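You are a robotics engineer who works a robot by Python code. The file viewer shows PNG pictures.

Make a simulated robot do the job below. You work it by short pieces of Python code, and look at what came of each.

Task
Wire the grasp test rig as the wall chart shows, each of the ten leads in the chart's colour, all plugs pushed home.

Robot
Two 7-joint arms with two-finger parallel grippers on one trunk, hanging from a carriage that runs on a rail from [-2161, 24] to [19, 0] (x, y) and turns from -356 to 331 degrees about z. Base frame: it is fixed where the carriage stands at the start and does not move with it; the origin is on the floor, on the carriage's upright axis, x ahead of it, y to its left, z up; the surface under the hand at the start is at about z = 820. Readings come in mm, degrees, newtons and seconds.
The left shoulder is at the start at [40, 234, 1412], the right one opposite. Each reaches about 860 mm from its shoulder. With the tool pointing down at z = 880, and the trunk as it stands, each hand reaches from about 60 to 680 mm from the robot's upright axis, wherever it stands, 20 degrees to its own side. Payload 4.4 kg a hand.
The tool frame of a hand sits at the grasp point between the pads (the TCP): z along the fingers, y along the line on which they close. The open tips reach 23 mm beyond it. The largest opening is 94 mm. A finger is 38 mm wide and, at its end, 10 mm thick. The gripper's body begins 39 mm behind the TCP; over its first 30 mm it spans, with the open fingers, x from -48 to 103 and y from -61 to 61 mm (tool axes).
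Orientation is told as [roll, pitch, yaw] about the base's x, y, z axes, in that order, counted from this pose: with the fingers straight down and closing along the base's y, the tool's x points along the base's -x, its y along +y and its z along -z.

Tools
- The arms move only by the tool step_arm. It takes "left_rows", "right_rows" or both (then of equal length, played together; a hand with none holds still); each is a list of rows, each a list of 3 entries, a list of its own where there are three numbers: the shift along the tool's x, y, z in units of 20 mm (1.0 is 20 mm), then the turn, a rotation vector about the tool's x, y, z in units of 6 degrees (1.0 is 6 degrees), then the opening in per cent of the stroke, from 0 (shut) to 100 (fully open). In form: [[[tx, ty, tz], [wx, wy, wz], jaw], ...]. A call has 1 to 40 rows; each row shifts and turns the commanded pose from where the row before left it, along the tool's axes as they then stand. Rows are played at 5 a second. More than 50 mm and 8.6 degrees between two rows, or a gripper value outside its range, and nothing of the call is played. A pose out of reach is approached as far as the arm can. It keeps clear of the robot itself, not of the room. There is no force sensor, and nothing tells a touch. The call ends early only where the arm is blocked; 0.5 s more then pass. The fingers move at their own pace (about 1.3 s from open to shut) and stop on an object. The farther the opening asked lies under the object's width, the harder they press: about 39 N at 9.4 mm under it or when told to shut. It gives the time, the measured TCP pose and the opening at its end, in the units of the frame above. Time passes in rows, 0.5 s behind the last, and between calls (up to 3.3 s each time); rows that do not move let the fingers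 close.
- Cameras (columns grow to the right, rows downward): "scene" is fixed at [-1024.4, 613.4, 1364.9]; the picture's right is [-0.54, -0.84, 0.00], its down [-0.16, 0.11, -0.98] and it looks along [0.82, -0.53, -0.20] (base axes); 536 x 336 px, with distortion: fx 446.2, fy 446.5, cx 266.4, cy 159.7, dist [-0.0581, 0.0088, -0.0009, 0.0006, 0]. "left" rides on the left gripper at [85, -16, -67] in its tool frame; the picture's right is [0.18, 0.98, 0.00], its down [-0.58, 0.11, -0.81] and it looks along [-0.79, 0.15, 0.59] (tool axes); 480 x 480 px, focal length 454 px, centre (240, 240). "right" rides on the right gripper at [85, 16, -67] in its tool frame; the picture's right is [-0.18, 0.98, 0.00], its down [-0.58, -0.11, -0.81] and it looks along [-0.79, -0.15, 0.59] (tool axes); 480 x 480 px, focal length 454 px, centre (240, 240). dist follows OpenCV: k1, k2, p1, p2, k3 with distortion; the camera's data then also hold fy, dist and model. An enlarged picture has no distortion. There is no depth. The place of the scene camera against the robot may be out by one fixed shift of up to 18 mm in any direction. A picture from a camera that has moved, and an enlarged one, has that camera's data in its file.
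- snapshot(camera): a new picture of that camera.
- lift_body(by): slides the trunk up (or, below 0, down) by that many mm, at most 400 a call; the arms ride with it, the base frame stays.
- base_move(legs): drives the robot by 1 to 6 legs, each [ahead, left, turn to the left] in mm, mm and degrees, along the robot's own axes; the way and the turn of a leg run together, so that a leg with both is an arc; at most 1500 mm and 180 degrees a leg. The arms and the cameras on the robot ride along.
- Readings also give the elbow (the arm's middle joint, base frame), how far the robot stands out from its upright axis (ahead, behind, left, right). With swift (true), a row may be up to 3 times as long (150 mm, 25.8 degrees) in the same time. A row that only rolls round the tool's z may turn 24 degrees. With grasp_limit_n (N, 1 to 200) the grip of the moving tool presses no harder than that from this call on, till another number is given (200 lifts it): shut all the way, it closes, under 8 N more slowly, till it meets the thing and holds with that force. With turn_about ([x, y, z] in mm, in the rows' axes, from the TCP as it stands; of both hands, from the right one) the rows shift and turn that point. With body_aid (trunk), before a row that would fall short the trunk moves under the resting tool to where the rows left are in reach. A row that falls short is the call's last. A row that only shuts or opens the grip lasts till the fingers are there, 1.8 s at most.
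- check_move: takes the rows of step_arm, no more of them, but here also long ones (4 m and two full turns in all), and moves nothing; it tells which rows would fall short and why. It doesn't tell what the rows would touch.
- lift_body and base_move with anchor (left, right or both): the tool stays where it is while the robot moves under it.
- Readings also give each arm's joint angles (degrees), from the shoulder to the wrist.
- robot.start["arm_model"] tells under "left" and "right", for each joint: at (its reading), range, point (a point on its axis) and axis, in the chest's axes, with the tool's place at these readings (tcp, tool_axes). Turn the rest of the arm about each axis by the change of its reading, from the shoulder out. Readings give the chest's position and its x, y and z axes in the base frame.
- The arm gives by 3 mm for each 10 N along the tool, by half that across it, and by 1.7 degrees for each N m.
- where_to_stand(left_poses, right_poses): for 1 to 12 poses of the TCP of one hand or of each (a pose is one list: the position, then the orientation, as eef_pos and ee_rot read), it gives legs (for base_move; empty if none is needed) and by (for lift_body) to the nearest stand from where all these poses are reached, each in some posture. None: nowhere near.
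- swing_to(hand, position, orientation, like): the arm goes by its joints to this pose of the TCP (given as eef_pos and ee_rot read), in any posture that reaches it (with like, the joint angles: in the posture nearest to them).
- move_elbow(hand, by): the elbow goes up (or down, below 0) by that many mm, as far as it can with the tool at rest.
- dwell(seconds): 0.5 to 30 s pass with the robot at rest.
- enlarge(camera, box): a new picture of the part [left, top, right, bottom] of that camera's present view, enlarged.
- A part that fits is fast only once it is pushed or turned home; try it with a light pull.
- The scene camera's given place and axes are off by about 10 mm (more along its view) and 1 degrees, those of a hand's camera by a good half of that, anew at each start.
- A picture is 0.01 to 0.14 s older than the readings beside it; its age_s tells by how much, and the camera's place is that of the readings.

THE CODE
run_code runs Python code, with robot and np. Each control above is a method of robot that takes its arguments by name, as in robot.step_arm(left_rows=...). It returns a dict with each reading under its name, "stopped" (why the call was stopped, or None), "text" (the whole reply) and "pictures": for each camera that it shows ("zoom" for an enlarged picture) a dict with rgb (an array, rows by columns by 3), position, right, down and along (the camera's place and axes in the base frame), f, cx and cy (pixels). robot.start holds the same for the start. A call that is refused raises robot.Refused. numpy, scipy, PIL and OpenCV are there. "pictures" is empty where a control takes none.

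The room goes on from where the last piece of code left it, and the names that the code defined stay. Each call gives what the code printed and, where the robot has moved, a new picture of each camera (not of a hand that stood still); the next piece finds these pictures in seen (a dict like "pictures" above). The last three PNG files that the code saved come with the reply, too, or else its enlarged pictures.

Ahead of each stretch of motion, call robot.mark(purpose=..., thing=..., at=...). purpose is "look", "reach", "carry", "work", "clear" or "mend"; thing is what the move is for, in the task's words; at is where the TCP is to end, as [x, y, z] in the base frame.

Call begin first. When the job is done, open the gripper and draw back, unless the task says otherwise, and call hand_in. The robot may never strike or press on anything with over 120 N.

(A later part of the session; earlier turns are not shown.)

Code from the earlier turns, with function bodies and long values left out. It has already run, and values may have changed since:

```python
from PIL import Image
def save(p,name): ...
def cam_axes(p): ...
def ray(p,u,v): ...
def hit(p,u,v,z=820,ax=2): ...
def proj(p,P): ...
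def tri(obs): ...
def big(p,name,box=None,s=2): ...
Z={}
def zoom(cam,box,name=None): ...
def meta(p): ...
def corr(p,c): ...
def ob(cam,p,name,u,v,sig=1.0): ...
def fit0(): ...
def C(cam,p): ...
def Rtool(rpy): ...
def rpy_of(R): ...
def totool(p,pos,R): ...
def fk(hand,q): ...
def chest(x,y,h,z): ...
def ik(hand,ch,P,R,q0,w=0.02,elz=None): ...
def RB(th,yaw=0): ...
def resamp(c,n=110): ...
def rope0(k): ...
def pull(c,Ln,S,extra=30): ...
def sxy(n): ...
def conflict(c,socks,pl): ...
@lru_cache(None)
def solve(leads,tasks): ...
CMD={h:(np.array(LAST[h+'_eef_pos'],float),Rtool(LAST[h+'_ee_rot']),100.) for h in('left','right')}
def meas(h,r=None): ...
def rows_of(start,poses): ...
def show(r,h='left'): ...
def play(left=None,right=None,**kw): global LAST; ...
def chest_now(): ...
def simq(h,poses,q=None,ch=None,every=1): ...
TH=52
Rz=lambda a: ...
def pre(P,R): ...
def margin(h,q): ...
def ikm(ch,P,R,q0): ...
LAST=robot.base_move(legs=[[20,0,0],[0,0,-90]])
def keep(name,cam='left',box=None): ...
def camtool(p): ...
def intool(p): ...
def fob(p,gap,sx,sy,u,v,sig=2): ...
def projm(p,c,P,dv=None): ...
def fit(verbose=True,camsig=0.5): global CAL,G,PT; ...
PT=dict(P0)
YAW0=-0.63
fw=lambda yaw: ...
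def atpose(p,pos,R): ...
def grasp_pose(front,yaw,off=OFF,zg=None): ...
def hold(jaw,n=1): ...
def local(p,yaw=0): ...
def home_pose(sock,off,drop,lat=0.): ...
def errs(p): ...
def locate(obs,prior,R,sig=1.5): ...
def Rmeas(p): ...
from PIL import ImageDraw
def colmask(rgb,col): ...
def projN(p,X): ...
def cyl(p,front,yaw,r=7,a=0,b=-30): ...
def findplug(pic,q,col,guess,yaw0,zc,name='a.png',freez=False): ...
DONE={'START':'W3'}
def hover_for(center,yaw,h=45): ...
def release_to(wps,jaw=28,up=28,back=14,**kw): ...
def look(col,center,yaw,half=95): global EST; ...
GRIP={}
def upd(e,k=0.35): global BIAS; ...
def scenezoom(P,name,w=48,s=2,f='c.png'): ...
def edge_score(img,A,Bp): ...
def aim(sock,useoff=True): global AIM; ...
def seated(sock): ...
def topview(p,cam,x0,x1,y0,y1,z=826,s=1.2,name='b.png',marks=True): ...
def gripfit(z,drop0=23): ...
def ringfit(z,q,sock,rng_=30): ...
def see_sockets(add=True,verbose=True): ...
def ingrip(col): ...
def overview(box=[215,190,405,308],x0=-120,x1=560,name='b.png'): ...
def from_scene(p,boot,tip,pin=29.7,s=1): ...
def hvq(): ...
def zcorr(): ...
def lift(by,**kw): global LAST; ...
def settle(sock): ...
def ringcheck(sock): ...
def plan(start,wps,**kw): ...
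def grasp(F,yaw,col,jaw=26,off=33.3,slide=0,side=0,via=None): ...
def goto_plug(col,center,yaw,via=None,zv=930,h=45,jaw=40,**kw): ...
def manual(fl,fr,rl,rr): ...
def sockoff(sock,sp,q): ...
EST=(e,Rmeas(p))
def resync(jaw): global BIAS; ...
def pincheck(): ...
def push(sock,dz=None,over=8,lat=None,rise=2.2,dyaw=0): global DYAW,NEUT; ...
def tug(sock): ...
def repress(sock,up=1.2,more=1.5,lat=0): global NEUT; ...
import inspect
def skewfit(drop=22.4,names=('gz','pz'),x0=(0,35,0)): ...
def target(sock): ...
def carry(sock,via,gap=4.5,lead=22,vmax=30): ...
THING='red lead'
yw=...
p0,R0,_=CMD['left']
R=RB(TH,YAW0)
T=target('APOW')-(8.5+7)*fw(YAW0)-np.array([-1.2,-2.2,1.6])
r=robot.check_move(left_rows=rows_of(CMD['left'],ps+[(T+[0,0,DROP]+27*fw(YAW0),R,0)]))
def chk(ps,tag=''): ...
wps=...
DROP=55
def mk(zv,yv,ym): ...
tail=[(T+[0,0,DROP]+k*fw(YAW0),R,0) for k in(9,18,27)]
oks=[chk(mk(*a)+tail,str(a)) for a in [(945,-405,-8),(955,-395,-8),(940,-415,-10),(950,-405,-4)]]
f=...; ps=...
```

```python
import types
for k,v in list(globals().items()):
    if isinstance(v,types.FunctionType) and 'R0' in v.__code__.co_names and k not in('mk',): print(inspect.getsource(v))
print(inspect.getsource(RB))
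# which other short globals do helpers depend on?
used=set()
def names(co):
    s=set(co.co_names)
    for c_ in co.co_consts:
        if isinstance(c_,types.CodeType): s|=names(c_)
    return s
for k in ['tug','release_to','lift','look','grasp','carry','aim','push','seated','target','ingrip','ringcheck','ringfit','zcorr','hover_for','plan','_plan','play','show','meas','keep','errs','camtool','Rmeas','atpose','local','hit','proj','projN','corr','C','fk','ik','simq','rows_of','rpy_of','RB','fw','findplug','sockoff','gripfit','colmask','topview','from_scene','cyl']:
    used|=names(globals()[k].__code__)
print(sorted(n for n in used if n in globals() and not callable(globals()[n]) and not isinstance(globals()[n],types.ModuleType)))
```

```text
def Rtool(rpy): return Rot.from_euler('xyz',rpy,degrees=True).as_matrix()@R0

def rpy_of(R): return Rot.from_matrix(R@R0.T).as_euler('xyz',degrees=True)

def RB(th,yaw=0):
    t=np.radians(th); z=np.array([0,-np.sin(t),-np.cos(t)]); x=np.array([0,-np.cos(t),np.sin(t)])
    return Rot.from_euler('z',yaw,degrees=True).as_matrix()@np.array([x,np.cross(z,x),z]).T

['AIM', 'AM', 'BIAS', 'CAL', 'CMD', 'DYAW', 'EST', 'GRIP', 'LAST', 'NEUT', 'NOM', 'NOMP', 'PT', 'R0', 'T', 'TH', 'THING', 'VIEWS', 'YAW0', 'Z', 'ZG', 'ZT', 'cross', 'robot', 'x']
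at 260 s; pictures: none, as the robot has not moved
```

```python
R0=np.diag([-1.,1,-1]); show(LAST)
p=keep('aim'); e=errs(p); pos=CMD['left'][0]+e; d=pos-target('APOW'); f=fw(YAW0); s=np.cross([0,0,1],f)
AIM=dict(e=e,lat=float(d@s),togo=float(-d@f),dz=float(d[2]),pos=pos,dzs=float(d[2])); print(AIM)
l2=ringcheck('GRIP'); l=ringcheck('APOW')
z=Z['rz']; qz=atpose(z,AIM['pos'],Rmeas(Z['aim'])); im=Image.fromarray(np.asarray(z['rgb']).astype(np.uint8)); d=ImageDraw.Draw(im)
Fq=AIM['pos']+GRIP['off']*f-[0,0,GRIP['drop']]
for hl in (cyl(qz,PT['APOW'],YAW0,9,0,0.1),cyl(qz,PT['APOW'],YAW0,3.6,0,0.1),cyl(qz,Fq,YAW0),cyl(qz,Fq,YAW0,3,7.5,0)): d.line([tuple(a) for a in np.vstack([hl[:,0],hl[:1,0]])],fill=(0,255,0))
im.save('a.png'); ingrip('R')
```

```text
left t 259.8 pos [ 813.2 -461.8  892.7] rot [0.1, 52.4, 89.3] gap 12.6 err [-1.13 -1.82  2.41] [-0.4   0.07 -0.15] q [61.9, 71.7, -114.0, 36.9, -157.7, -37.7, 78.7] elbow [594.8, -157.0, 1161.4] stopped None
err read [-1.13 -1.82  2.41] cam [-2.86 -0.22  2.21] mean [-2.   -1.02  2.31]
{'e': array([-2.  , -1.02,  2.31]), 'lat': -0.8085872112918325, 'togo': 16.66833549430123, 'dz': 0.7083962380165758, 'pos': array([ 812.34, -461.  ,  892.6 ]), 'dzs': 0.7083962380165758}
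ring seen at [ 0.09 -0.71  0.  ] score 38 scale 1.02 -> lat -0.89 togo 17.38
ring seen at [ 0.31 -0.65  0.  ] score 57 scale 1.02 -> lat -1.12 togo 17.31
err read [-1.13 -1.82  2.41] cam [-2.86 -0.22  2.21] mean [-2.   -1.02  2.31]
{'off': 31.52, 'drop': 22.35, 'col': 'R', 'pin': 8.5, 'gap': 12.6, 'side': 20.3, 'lat': 0, 'hy': 0}
at 260 s; pictures: a.png, b.png
```

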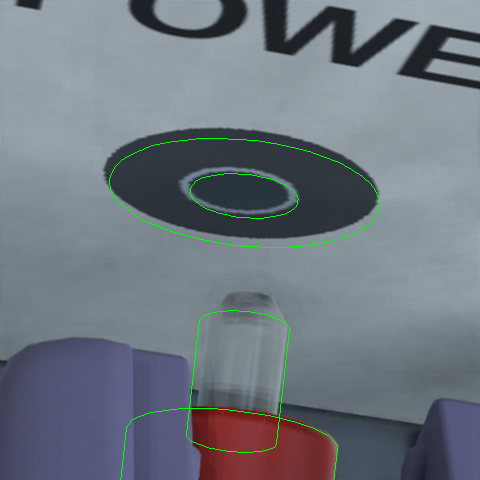

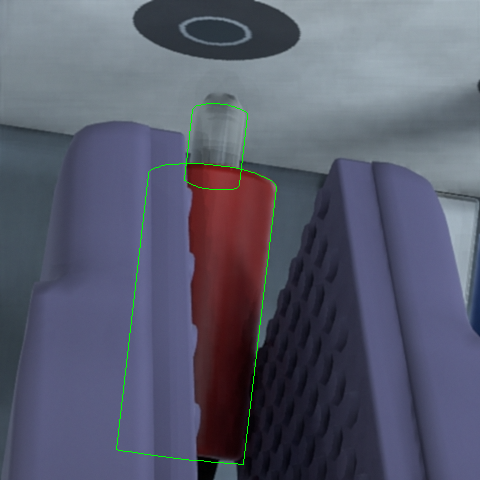

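```python
AIM['togo']=17.0; GRIP.update(drop=21.9)
ps_=[(CMD['left'][0]+k*fw(YAW0)+[1.1,0,0.12*k],RB(TH+0.04*k,YAW0),0) for k in (5,10,15,20,25,27)]
if chk(ps_): d=push('APOW',dz=-0.1,lat=-1.05,over=7.5,rise=2.8)
```

```text
6 every row is in reach
left t 261.3 pos [ 814.  -477.3  893.4] rot [0.1, 51.9, 89.5] gap 12.6 err [-1.11  7.19  0.01] [1.2  0.05 0.05] q [63.3, 66.6, -120.2, 28.8, -154.4, -41.0, 81.3] elbow [583.4, -184.8, 1152.6] stopped None
err read [-1.11  7.19  0.01] cam [-2.47  7.35 -2.1 ] mean [-1.79  7.27 -1.05]
from home [0.36 0.38 0.45] give 8.3
at 261 s; pictures: scene, left, a.png, c.png
```

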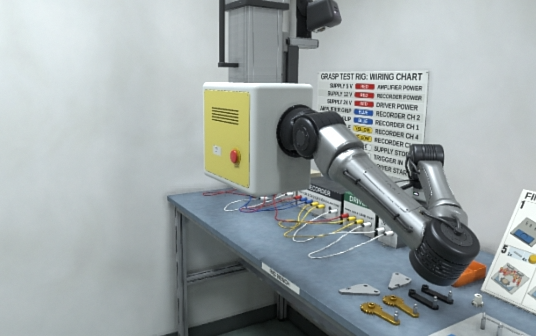

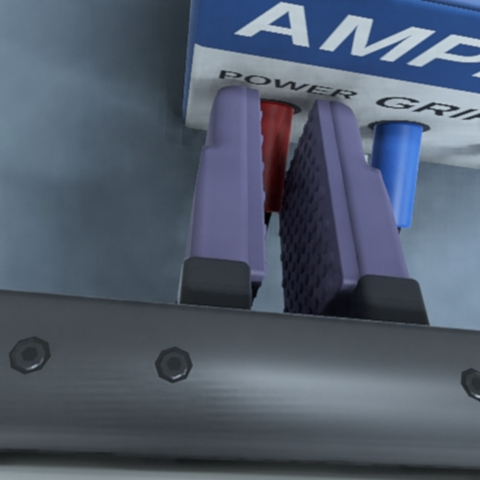

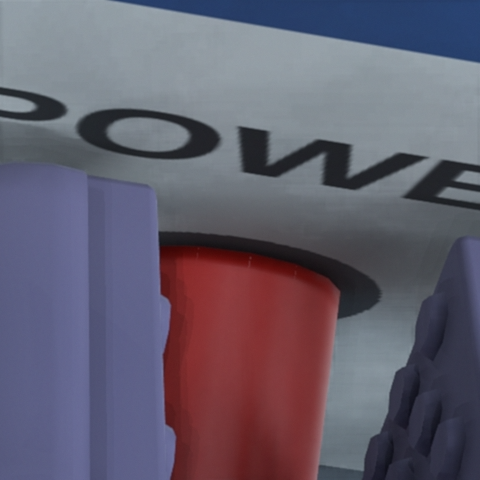

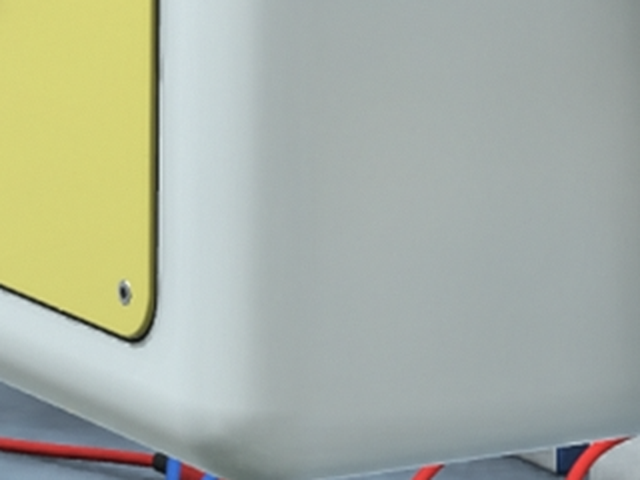

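```python
Z['preA']=Z['scz']
tug('APOW'); DONE['APOW']='R1'
p=keep('scz2','scene',[190,175,290,235]); big(p,'a.png',s=2)
topview(Z['preA'],'scene',450,950,-540,-60,s=1.6,name='b.png')
c2,yw2=from_scene(Z['preA'],(646,352),(707,366),s=2)
c3,yw3=from_scene(Z['preA'],(720,378),(835,376),s=2)
```

```text
left t 262.1 pos [ 813.9 -477.   893.2] rot [0.2, 52.3, 89.5] gap 12.6 err [-1.33 -3.01  2.01] [-0.3   0.13 -0.03] q [63.1, 67.5, -119.5, 30.7, -153.6, -40.0, 79.8] elbow [583.7, -180.0, 1154.5] stopped None
err read [-1.33 -3.01  2.01] cam [-1.26 -1.98  0.78] mean [-1.29 -2.49  1.39]
after pull, from home [0.97 1.11 0.69]
centre [ 735.86 -410.68  827.3 ] yaw -71.4 len 49.4
centre [ 674.32 -433.8   827.3 ] yaw -26.0 len 69.0
at 262 s; pictures: scene, t.png, a.png, b.png
```

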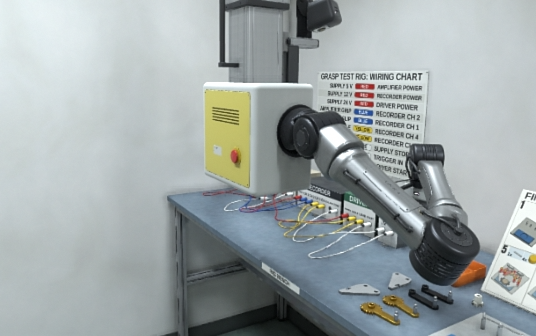

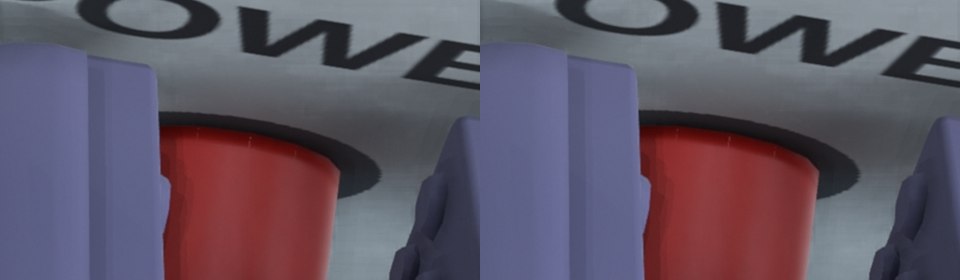

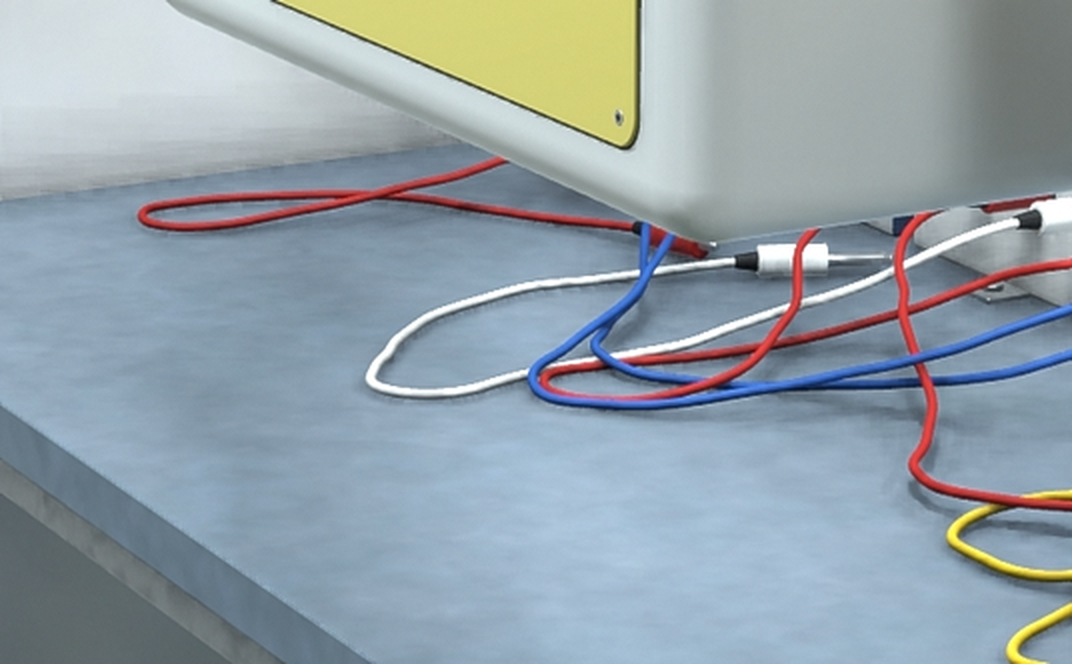

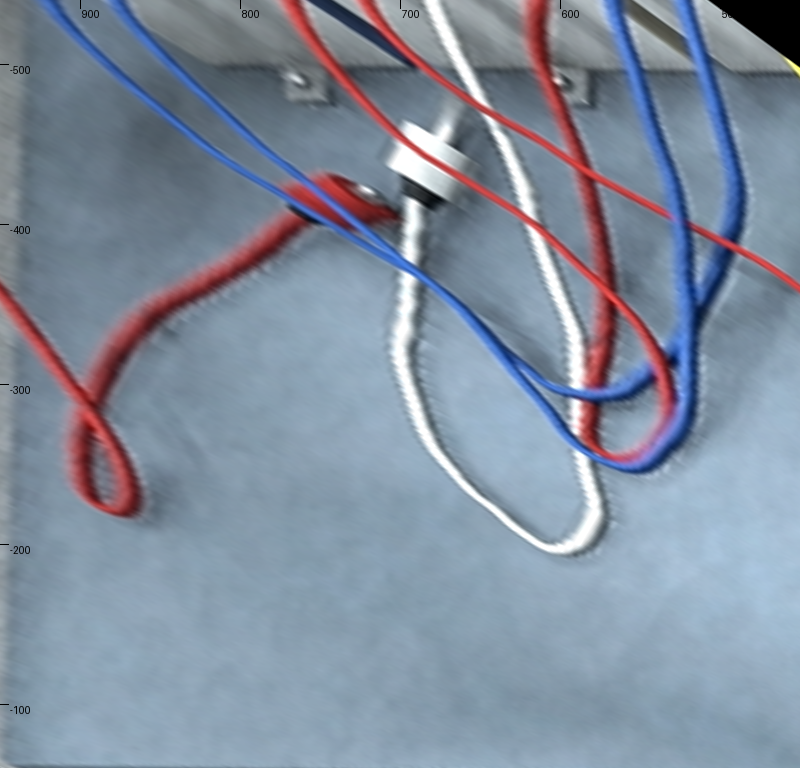

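```python
topview(Z['scz2'],'scene',600,950,-500,-150,z=823,s=2.4,name='b.png')
q=C('scene',Z['scz2'])
for uv,z in [((635,228),827.3),((600,224),825.5),((560,218),824),((520,213),823),((450,203),822.5),((385,195),822.5),((250,196),822.5),((142,215),822.5)]: print(hit(q,uv[0]/2,uv[1]/2,z))
G=np.array([785,-388,846.5]); gy=-55; TG=10
hvG=G+[0,0,62]
wps=[(np.array([800,-420,935.]),RB(32,-22),22,24,25),(hvG,RB(TG,gy),22,24)]
ps=release_to(wps,acc=9,jaw=26)
tail=plan((hvG,RB(TG,gy),22),[(G,RB(TG,gy),22,14)])+plan((G,RB(TG,gy),1),[(G+[22,30,5],RB(TG+3,-40),1,16,20),(np.array([795,-290,853.]),RB(TG+6,-8),1,22,30),(np.array([772,-222,852.]),RB(TG+8,12),1,22)])
chk(ps); chk(ps+tail); simq('left',ps+tail,every=2)
```

```text
[ 757.18 -402.28  827.3 ]
[ 776.9  -395.43  825.5 ]
[ 800.01 -387.64  824.  ]
[ 820.13 -377.96  823.  ]
[ 853.53 -359.54  822.5 ]
[ 881.3  -340.28  822.5 ]
[ 910.28 -285.65  822.5 ]
[ 903.22 -228.84  822.5 ]
 21 left hand would fall short: row 8, 9, 10, 11, 12, 13, 14, 16, 17, 18, 20 (row 8: joint 3, 5 at its end (1 is at the shoulder); short by 6.0 mm and 4.0 degrees; another po
Traceback (most recent call last):
  File "code139", line 9, in <module>
    chk(ps); chk(ps+tail); simq('left',ps+tail,every=2)
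             ~~~^^^^^^^^^
  File "code133", line 2, in chk
    r=robot.check_move(left_rows=rows_of(CMD['left'],ps)); print(tag,len(ps),r['text'][:170].replace('\n',' ')); return 'every row' in r['text']
Refused: the rows must be a list of 1 to 40 entries
at 262 s; pictures: scene, b.png
```

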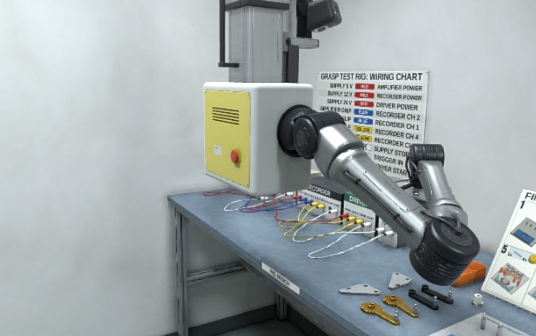

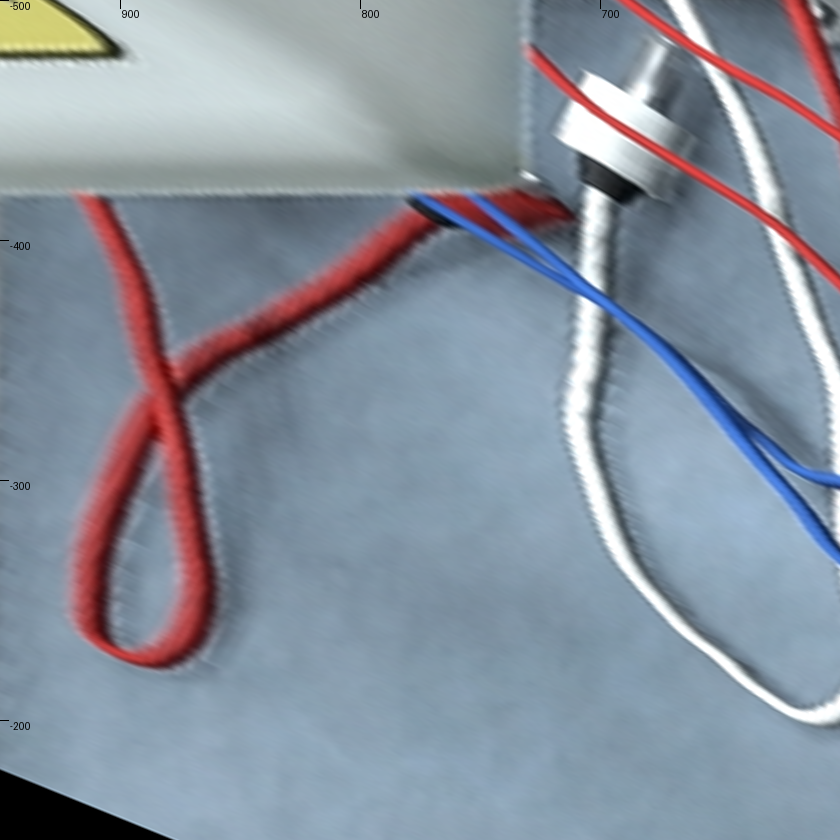

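```python
THING='white lead'
c3,yw3=from_scene(Z['scz2'],(735,261),(893,258),s=2)
BIAS=np.array([-1.2,-1.5,1.5])
via=[(np.array([745,-425,935.]),RB(TH,-12),34,28,30)]
hv,hR=hover_for(c3,yw3,52)
ps=release_to(via+[(hv-BIAS,hR,34,24)],acc=10,jaw=26)
ok=chk(ps+[(hv-[0,0,25],hR,34),(hv-[0,0,52],hR,34)]); simq('left',ps+[(hv-[0,0,52],hR,34)],every=2)
if ok:
    robot.mark(purpose='reach',thing=THING,at=hv.tolist())
    play(left=ps); F,yw=look('W',c3,yw3)
```

```text
centre [ 676.41 -435.11  827.3 ] yaw -25.7 len 69.1
 13 left hand would fall short: row 7 (row 7: joint 3, 5 at its end (1 is at the shoulder); short by 19.0 mm and 3.0 degrees; another posture of the arm reaches the last pose
0 [ 815. -474.  891.] [  62.   67. -120.   29. -153.  -41.   80.] 0.0 [ 585. -181. 1152.]
2 [ 815. -466.  907.] [  67.   72. -121.   37. -157.  -38.   80.] 0.0 [ 597. -163. 1175.]
4 [ 782. -443.  927.] [  82.   81. -129.   55. -163.  -33.   77.] 0.1 [ 616. -117. 1214.]
6 [ 737. -425.  928.] [  99.   85. -146.   66. -163.  -33.   70.] 3.8 [ 621.  -92. 1228.]
8 [ 701. -417.  909.] [  97.   84. -146.   69. -163.  -36.   64.] 1.6 [ 621.  -94. 1226.]
10 [ 687. -415.  900.] [  96.   84. -146.   70. -163.  -37.   61.] 0.0 [ 621.  -97. 1225.]
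11 [ 685. -416.  849.] [  78.   76. -140.   63. -145.  -42.   49.] 0.1 [ 610. -137. 1200.]
at 262 s; pictures: scene
```

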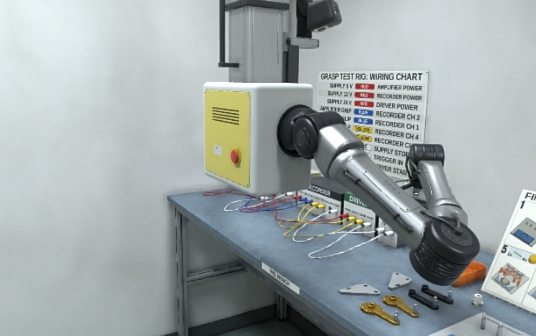

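```python
p1,R1_,_=CMD['left']; A=p1-16*fw(YAW0)+[0,0,3]
UP=55; BIAS=np.array([-1.0,-1.0,0.3])
rel=[(p1,R1_,26)]+plan((p1,R1_,26),[(A,R1_,26,12)],acc=9)
wps=[(np.array([745,-428,935.]),RB(TH,-12),34,28,30),(hv-BIAS,hR,34,24)]
ps2=plan((A+[0,0,UP],R1_,26),wps,acc=10)
sh=lambda L,dz:[(p+[0,0,dz],R_,j) for p,R_,j in L]
haul=plan((hv-[0,0,52],hR,0),[(np.array([678,-412,915.]),RB(TH,-18),0,20,30),(np.array([560,-410,975.]),RB(TH,-4),0,30,60),(np.array([320,-400,975.]),RB(TH,YAW0),0,30,60),(np.array([283,-435,893.]),RB(TH,YAW0),0,30)])
allp=rel+sh(ps2+[(hv-[0,0,52],hR,34)]+haul,-UP)
ok=chk(allp[:40]); simq('left',allp,every=3)
if ok:
    robot.mark(purpose='clear',thing='red lead',at=(A+[0,0,UP]).tolist())
    play(left=rel); lift(UP)
    robot.mark(purpose='reach',thing=THING,at=hv.tolist())
    play(left=plan(CMD['left'],wps,acc=10)); F,yw=look('W',c3,yw3)
    p=keep('scz','scene',[170,165,300,235]); big(p,'b.png',s=2)
```

```text
35 every row is in reach
0 [ 815. -474.  891.] [  62.   67. -120.   29. -153.  -41.   80.] 0.0 [ 585. -181. 1152.]
3 [ 815. -458.  894.] [  64.   71. -119.   36. -154.  -39.   78.] 0.0 [ 596. -162. 1167.]
6 [ 780. -443.  887.] [  66.   77. -118.   49. -156.  -36.   71.] 0.0 [ 608. -134. 1185.]
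9 [ 717. -422.  864.] [  64.   80. -117.   60. -156.  -37.   60.] 0.0 [ 614. -115. 1191.]
12 [ 686. -415.  846.] [  62.   79. -117.   62. -156.  -40.   55.] 0.0 [ 612. -119. 1185.]
15 [ 683. -415.  817.] [  55.   76. -114.   60. -149.  -39.   50.] 0.0 [ 606. -128. 1166.]
18 [ 656. -412.  871.] [  62.   86. -111.   80. -151.  -21.   52.] 0.0 [ 622.  -78. 1211.]
21 [ 577. -410.  908.] [ 54.  92. -97. 104. -42.  -9. -53.] 1.0 [ 625.  -48. 1232.]
24 [ 490. -407.  920.] [ 50.  90. -93. 119. -11. -26. -82.] 0.0 [ 625.  -59. 1224.]
27 [ 402. -403.  920.] [ 50.  83. -94. 129.  -8. -45. -85.] 0.0 [ 618.  -96. 1193.]
30 [ 319. -407.  903.] [ 49.  70. -94. 131.  -8. -61. -85.] 0.0 [ 591. -155. 1138.]
33 [ 285. -433.  843.] [ 45.  59. -95. 120. -12. -61. -82.] 0.0 [ 556. -192. 1089.]
34 [ 283. -435.  838.] [ 45.  58. -95. 119. -13. -61. -82.] 0.0 [ 553. -194. 1086.]
left t 263.8 pos [ 812.7 -460.3  893.6] rot [-0.3, 52.0, 89.4] gap 24.4 err [-2.71 -2.31 -0.59] [-0.   -0.18  0.27] q [65.1, 71.9, -119.4, 37.8, -154.6, -37.2, 77.5] elbow [599.8, -157.5, 1169.8] stopped None
left t 265.1 pos [ 813.6 -459.3  949.3] rot [-0.3, 52.0, 89.2] gap 24.4 err [-1.81 -1.31  0.11] [-0.   -0.18  0.07] q [66.7, 72.0, -122.0, 38.3, -153.0, -37.2, 76.9] elbow [597.8, -160.2, 1224.7] stopped None
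[15.1, -0.1, 1295.9] [-434.0, 336.0] moved [ 0.9  1.  55.7]
left t 267.1 pos [ 684.4 -415.9  901.7] rot [-0.4, 52.0, 64.1] gap 31.6 err [-1.98 -0.45  0.7 ] [-0.11 -0.22  0.07] q [64.0, 79.2, -119.2, 63.5, -156.0, -38.9, 54.3] elbow [615.9, -117.1, 1240.5] stopped None
err read [-1.98 -0.45  0.7 ] cam [-3.74  0.58 -0.01] mean [-2.86  0.06  0.34]
plug front [ 669.8  -450.38  827.3 ] yaw -23.5 grow -0.94 inl 0.74
at 267 s; pictures: scene, right, left, a.png, b.png
```

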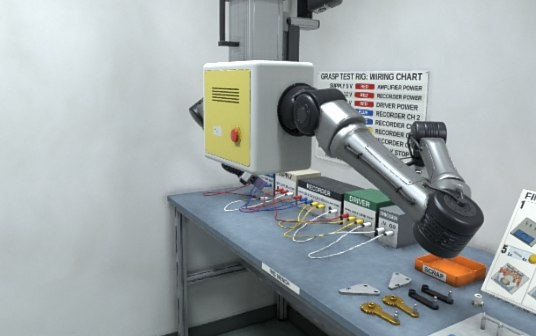

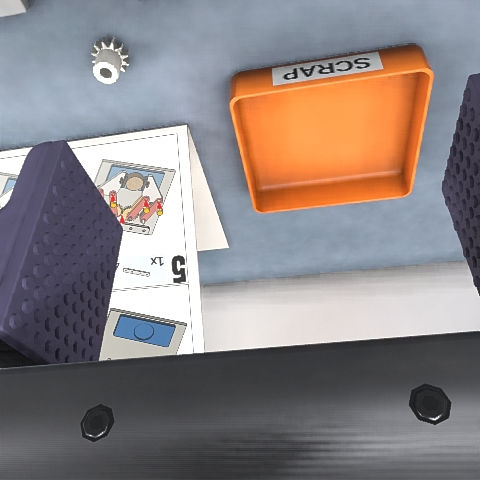

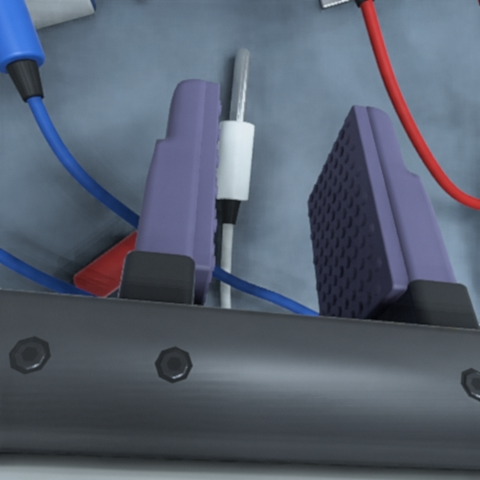

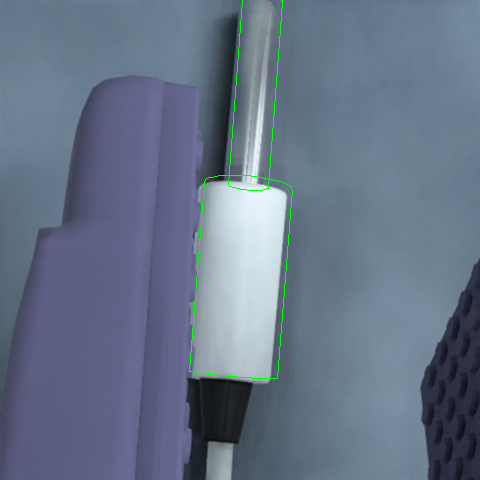

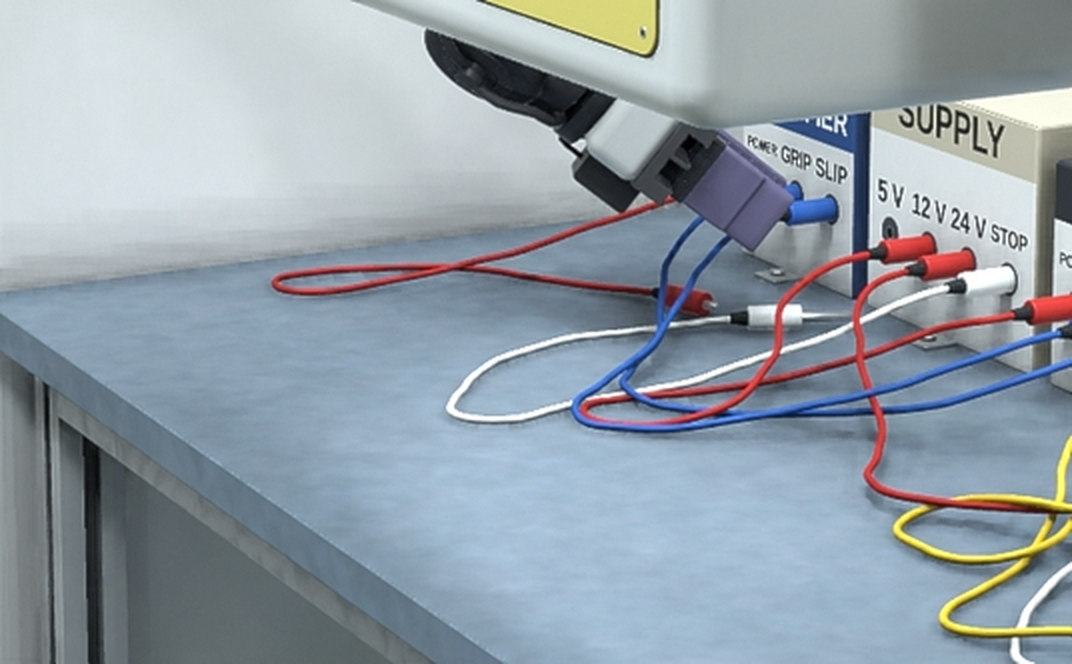

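```python
F,yw=manual((201,187),(287,193),(184,376),(270,382))
qh=atpose(Z['hv'],CMD['left'][0]+EST[0],EST[1]); qs=C('scene',Z['scz'])
gp,_=grasp_pose(F,yw,33.3); f=fw(yw); s=np.cross([0,0,1],f)
def polydist(P,poly):
    poly=np.array(poly,float); a=poly[:-1]; b=poly[1:]; t=np.clip(((P-a)*(b-a)).sum(1)/((b-a)**2).sum(1),0,1); return np.linalg.norm(a+t[:,None]*(b-a)-P,axis=1).min()
b1=np.array([(727,240),(700,270),(680,303),(660,335),(635,365),(600,385)])/2
for uv in[(70,167),(135,220),(225,274),(270,295),(315,313)]:
    best=min((polydist(proj(qs,hit(qh,*uv,z)),b1),z) for z in np.arange(825,872,0.5)); X=hit(qh,*uv,best[1]); print(uv,X.round(0),'fwd %.0f side %.0f'%((X-gp)@f,(X-gp)@s),round(best[0],1))
for uv in[(80,283),(130,245)]: print(hit(qh,*uv,830))
```

```text
front [ 670.63 -449.92  827.3 ] yaw -24.2 len 30.1
(70, 167) [ 732. -449.  859.] fwd 7 side 56 8.9
(135, 220) [ 719. -426.  862.] fwd -8 side 34 0.1
(225, 274) [ 697. -399.  856.] fwd -24 side 3 0.1
(270, 295) [ 684. -386.  852.] fwd -31 side -14 0.0
(315, 313) [ 670. -373.  850.] fwd -36 side -32 0.1
[ 749.08 -410.75  830.  ]
[ 726.44 -418.3   830.  ]
at 267 s; pictures: none, as the robot has not moved
```

```python
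BIAS=np.array([-1.9,-0.6,0.3])
ok=grasp(F,yw,'W',jaw=24,off=33.4); GRIP.update(lat=0,hy=0); print(ok,BIAS)
p=keep('scz','scene',[215,175,300,228]); big(p,'a.png',s=2)
```

```text
left t 269.6 pos [ 684.2 -419.8  850.9] rot [0.2, 52.1, 66.1] gap 12.6 err [-2.34 -0.72  1.92] [-0.04  0.15  0.1 ] q [54.0, 71.5, -116.9, 53.5, -145.5, -42.6, 48.9] elbow [593.9, -144.9, 1202.4] stopped None
err read [-2.34 -0.72  1.92] cam [-2.14 -0.8   0.84] mean [-2.24 -0.76  1.38]
{'off': 33.04, 'drop': 22.95, 'col': 'W', 'pin': 29.7, 'gap': 12.6, 'side': 21.6, 'lat': 0, 'hy': 0}
True [-2.23 -0.37  0.32]
at 270 s; pictures: scene, left, b.png, a.png
```

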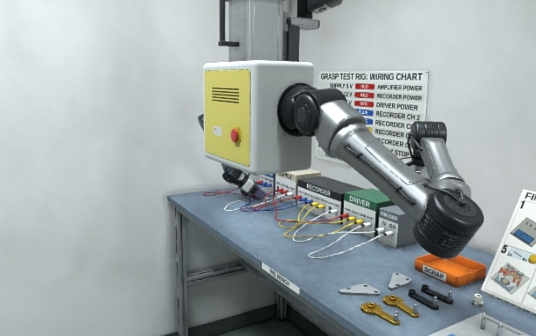

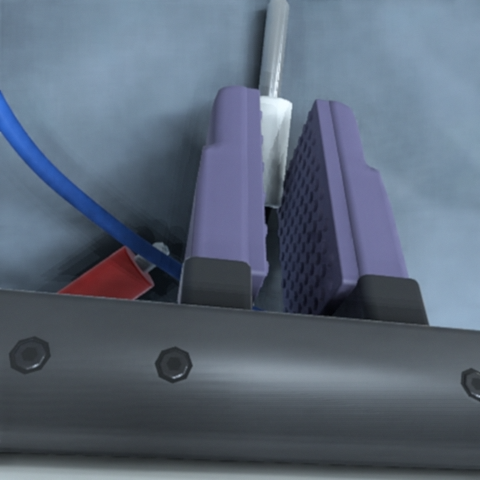

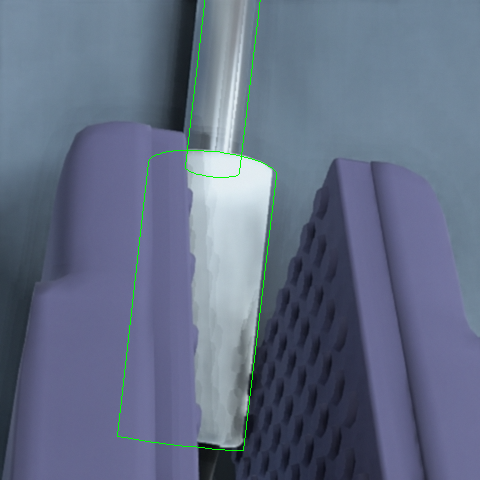

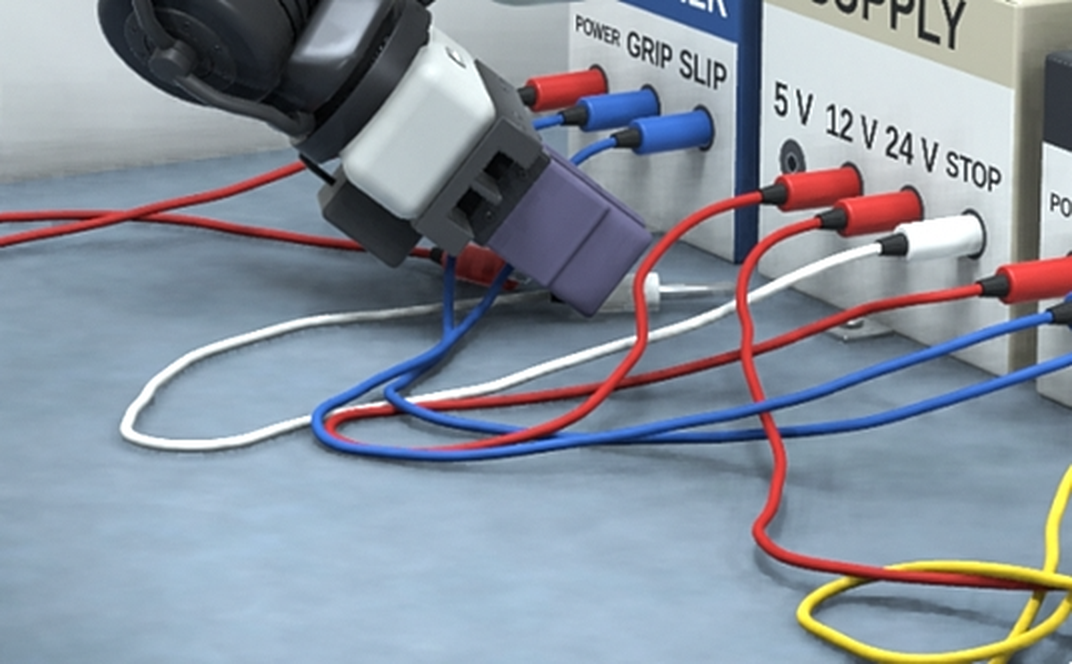

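```python
BIAS=np.array([-1.0,0.0,0.5]); R=RB(TH,YAW0)
T=target('ALARM')-34.2*fw(YAW0)-BIAS
w1=[(np.array([680,-412,915.]),RB(TH,-18),0,20,30),(np.array([570,-410,975.]),RB(TH,-4),0,28,60),(np.array([420,-410,990.]),R,0,28)]
ps=plan(CMD['left'],w1,acc=9,vmax=30)
ps2=plan(ps[-1],[(np.array([295,-405,975.]),R,0,28,50),(T-22*fw(YAW0),R,0,28,18),(T,R,0,12)],acc=9,vmax=30)
if chk(ps+ps2):
    robot.mark(purpose='carry',thing=THING+' to ALARM',at=T.tolist())
    play(left=ps)
    p=keep('scz','scene',[205,160,345,247]); big(p,'a.png',s=2)
    ingrip('W')
```

```text
28 every row is in reach
left t 274.1 pos [ 419.8 -410.   991.6] rot [0.0, 51.9, 89.2] gap 12.6 err [-0.2  0.   1.6] [ 0.1  -0.   -0.17] q [54.0, 85.4, -94.3, 128.6, -3.3, -42.3, -87.9] elbow [621.8, -82.4, 1258.7] stopped None
err read [-0.2  0.   1.6] cam [-1.44  0.06  1.58] mean [-0.82  0.03  1.59]
{'off': 33.2, 'drop': 22.65, 'col': 'W', 'pin': 29.7, 'gap': 12.6, 'side': 21.3, 'lat': 0, 'hy': 0}
at 274 s; pictures: scene, left, a.png, b.png
```

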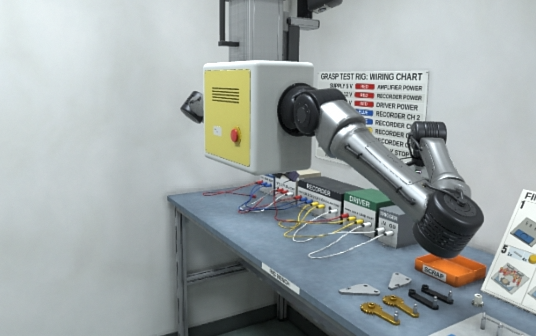

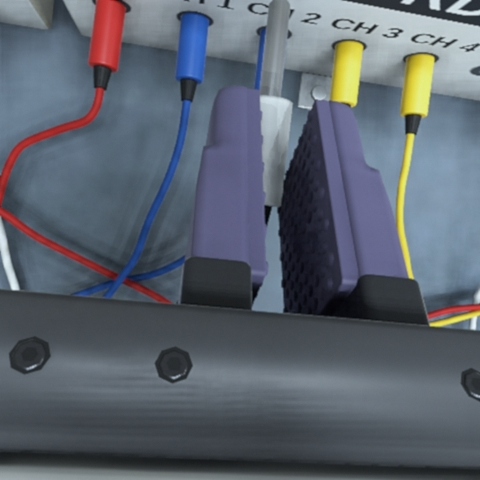

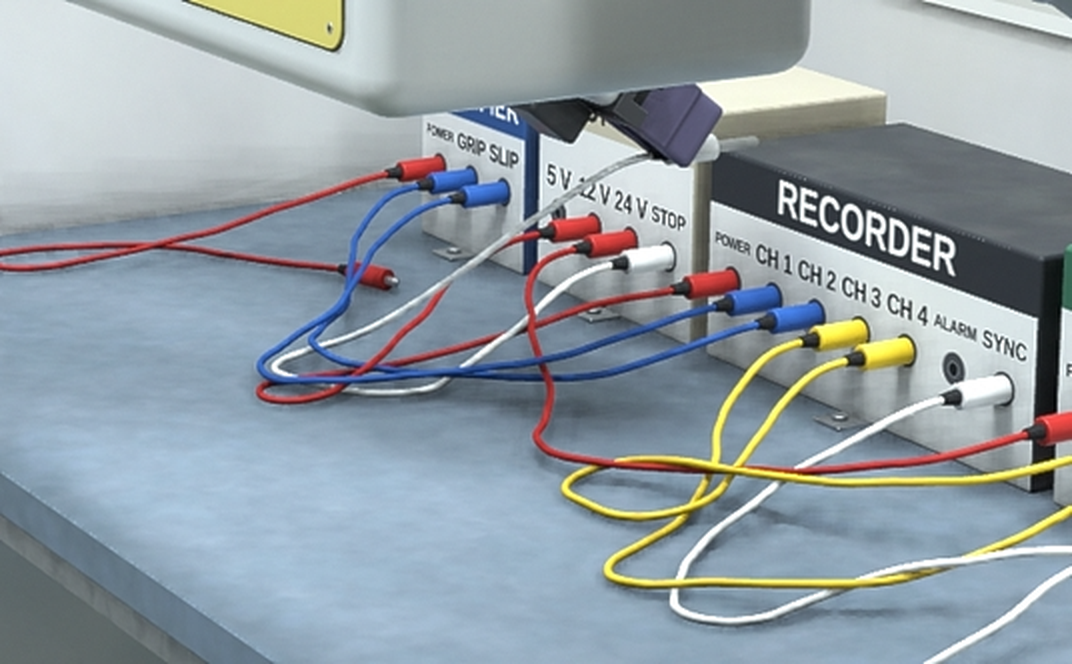

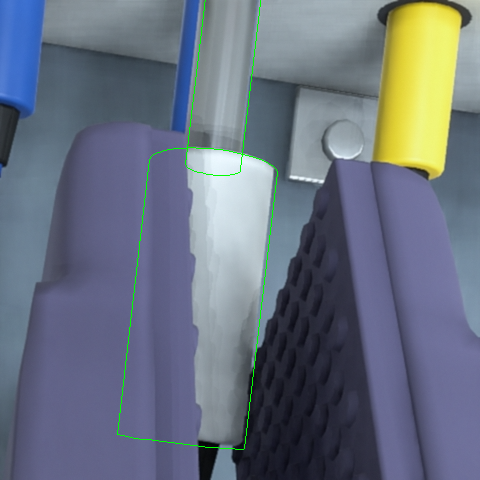

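```python
p=keep('scz3','scene',[232,192,282,223]); big(p,'a.png',s=2)
```

```text
at 274 s; pictures: a.png
```

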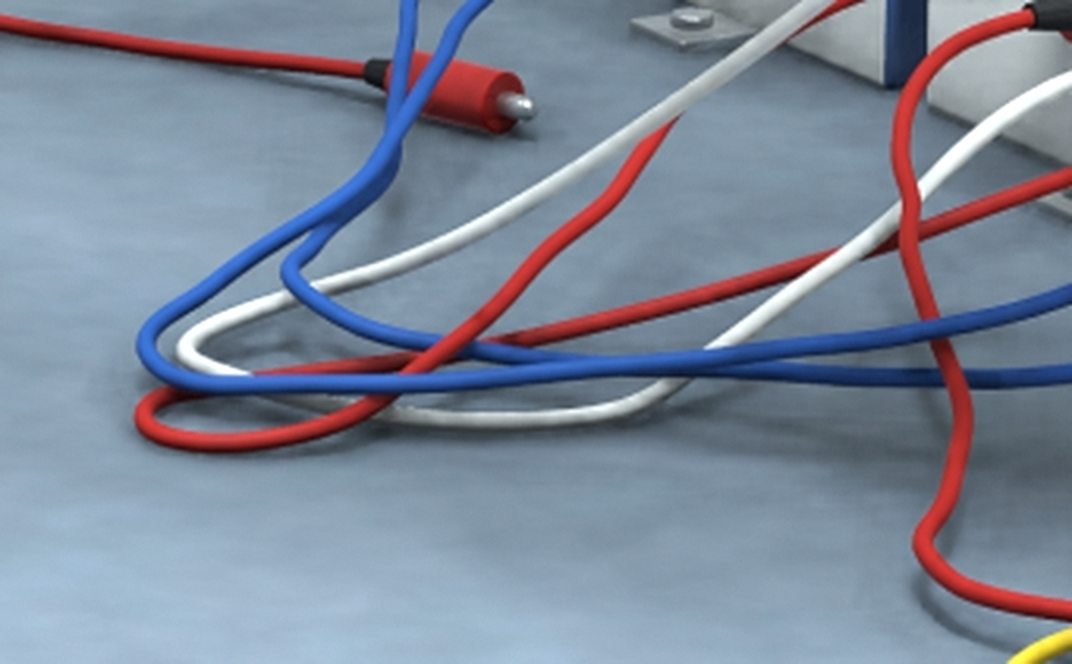

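```python
GRIP.update(drop=22.9); BIAS=np.array([-0.9,0.0,0.9])
carry('ALARM',[(np.array([295,-405,965.]),R,0,28,50)])
p=keep('scz3','scene',[215,175,335,250]); big(p,'b.png',s=2)
keep('gz','left',[190,40,370,220]); keep('pz','left',[235,0,345,110]); X=skewfit(22.9,x0=(0,33.2,0)); print(zcorr())
```

```text
left t 276.9 pos [ 283.1 -436.7  893.4] rot [0.0, 51.9, 89.2] gap 12.2 err [-1.9  -0.9   1.41] [ 0.1  -0.   -0.17] q [46.9, 58.6, -96.4, 119.8, -12.1, -61.3, -81.6] elbow [554.7, -197.8, 1142.4] stopped None
err read [-1.9  -0.9   1.41] cam [-2.08  0.9   1.59] mean [-1.99  0.    1.5 ]
aim lat -1.09 togo 34.19 dz(read) 0.60 dz(scene) 1.45 tilt 0.0 ring offset [0.  0.4] 80
drop 22.9 front x 0.41 off 33.30 yaw 0.34 score 223
0.20077896223666108
at 277 s; pictures: scene, left, c.png, b.png, a.png
```

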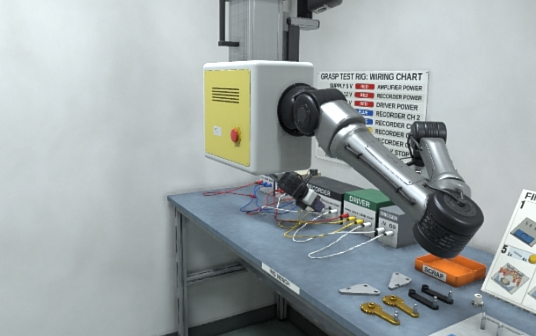

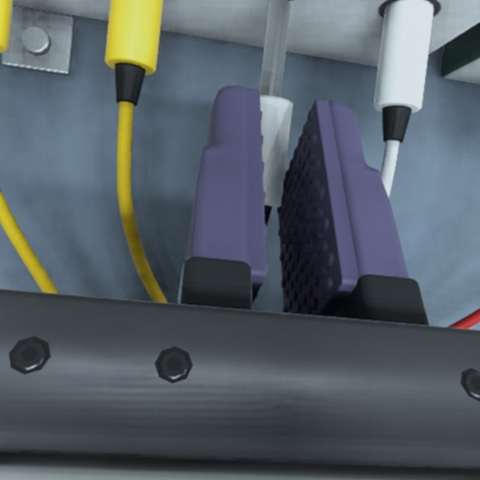

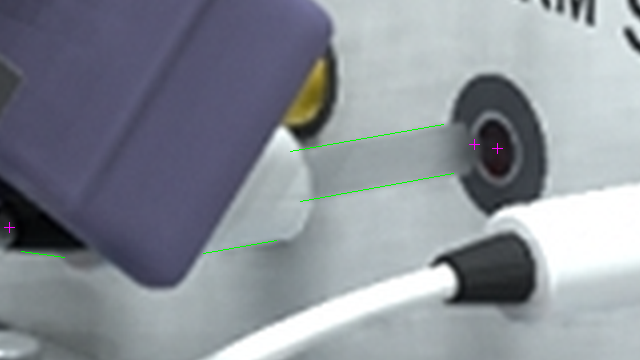

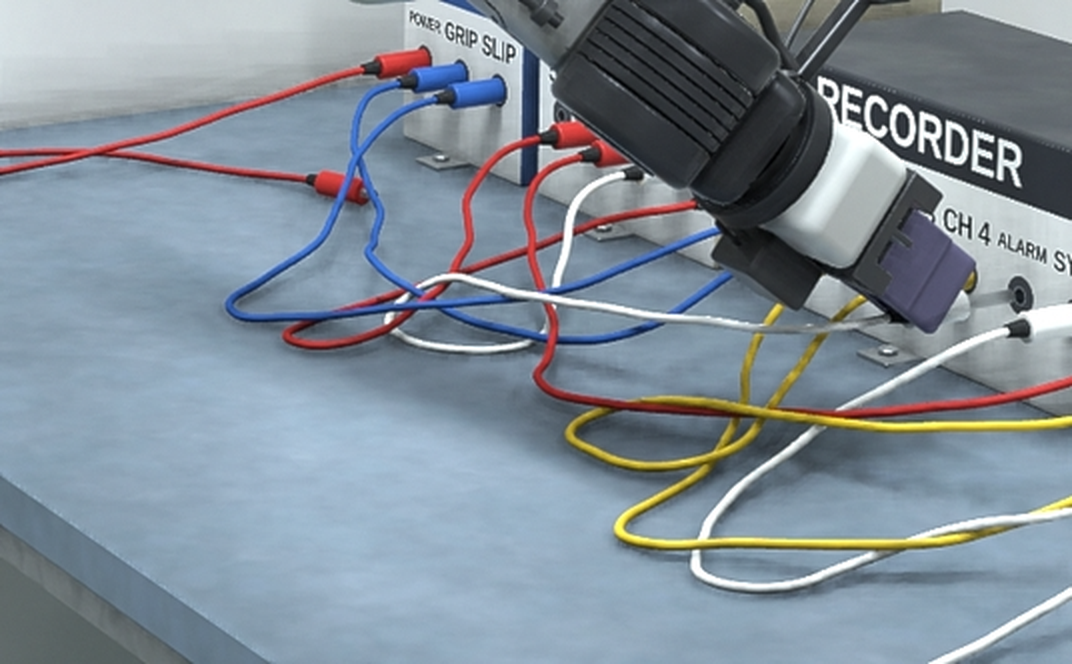

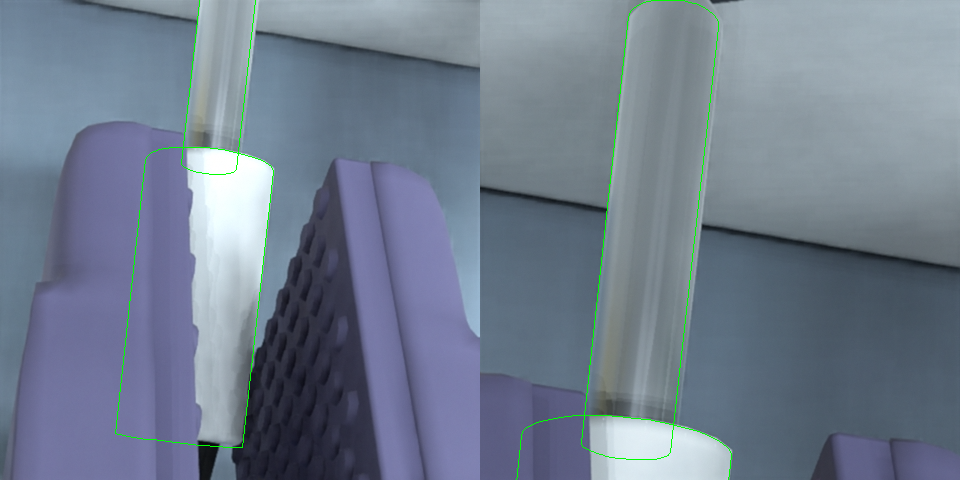

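```python
l=ringcheck('SYNC')
if abs(l-AIM['lat'])<1.6:
    d=push('ALARM',dz=0.15,lat=0.5*(l+AIM['lat']+0.7)+0.15,rise=2.6)
```

```text
ring seen at [-0.61 -0.44  0.  ] score 12 scale 1.00 -> lat -0.47 togo 34.63
left t 279.3 pos [ 284.6 -470.6  891.9] rot [0.3, 52.3, 89.5] gap 12.2 err [-0.22  7.39 -2.74] [ 0.8   0.17 -0.11] q [49.1, 56.2, -95.0, 114.7, -8.7, -58.1, -83.2] elbow [546.7, -213.2, 1138.7] stopped None
err read [-0.22  7.39 -2.74] cam [-2.22  7.97 -0.61] mean [-1.22  7.68 -1.68]
from home [-0.12 -0.31  0.07] give 7.7
at 279 s; pictures: scene, left, a.png, c.png
```

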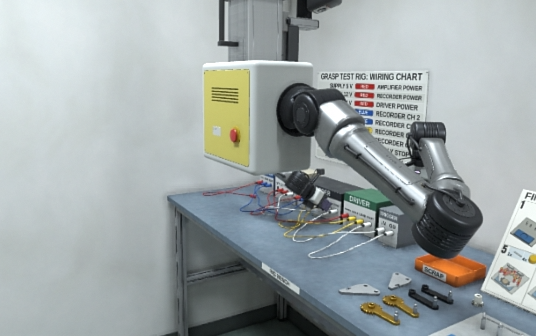

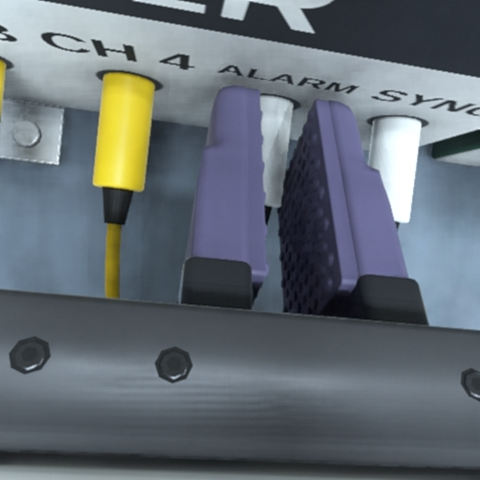

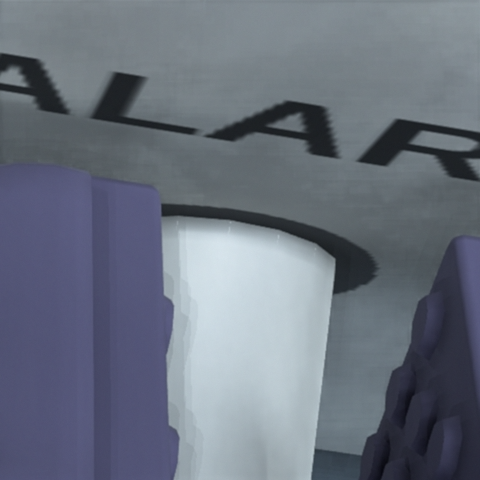

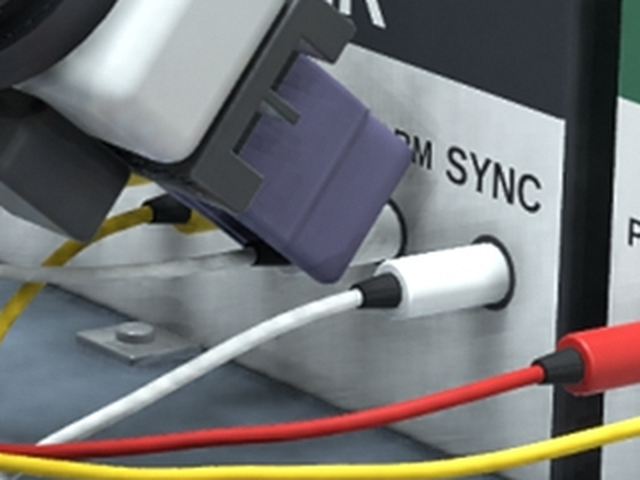

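```python
tug('ALARM'); DONE['ALARM']='W1'
p=keep('scz','scene',[228,178,278,209]); big(p,'a.png',s=2)
p2=keep('scz2','scene',[190,165,300,235]); topview(p2,'scene',520,950,-520,-150,z=824,s=2,name='b.png')
```

```text
left t 280.2 pos [ 284.6 -470.5  892. ] rot [0.1, 52.4, 89.3] gap 12.1 err [-0.34 -3.5  -0.44] [-0.4   0.07 -0.15] q [48.7, 56.4, -95.0, 115.0, -9.0, -58.4, -83.1] elbow [543.8, -209.3, 1140.6] stopped None
err read [-0.34 -3.5  -0.44] cam [-1.18 -2.2   1.23] mean [-0.76 -2.85  0.39]
after pull, from home [ 0.46  0.16 -0.06]
at 280 s; pictures: scene, t.png, a.png, b.png
```

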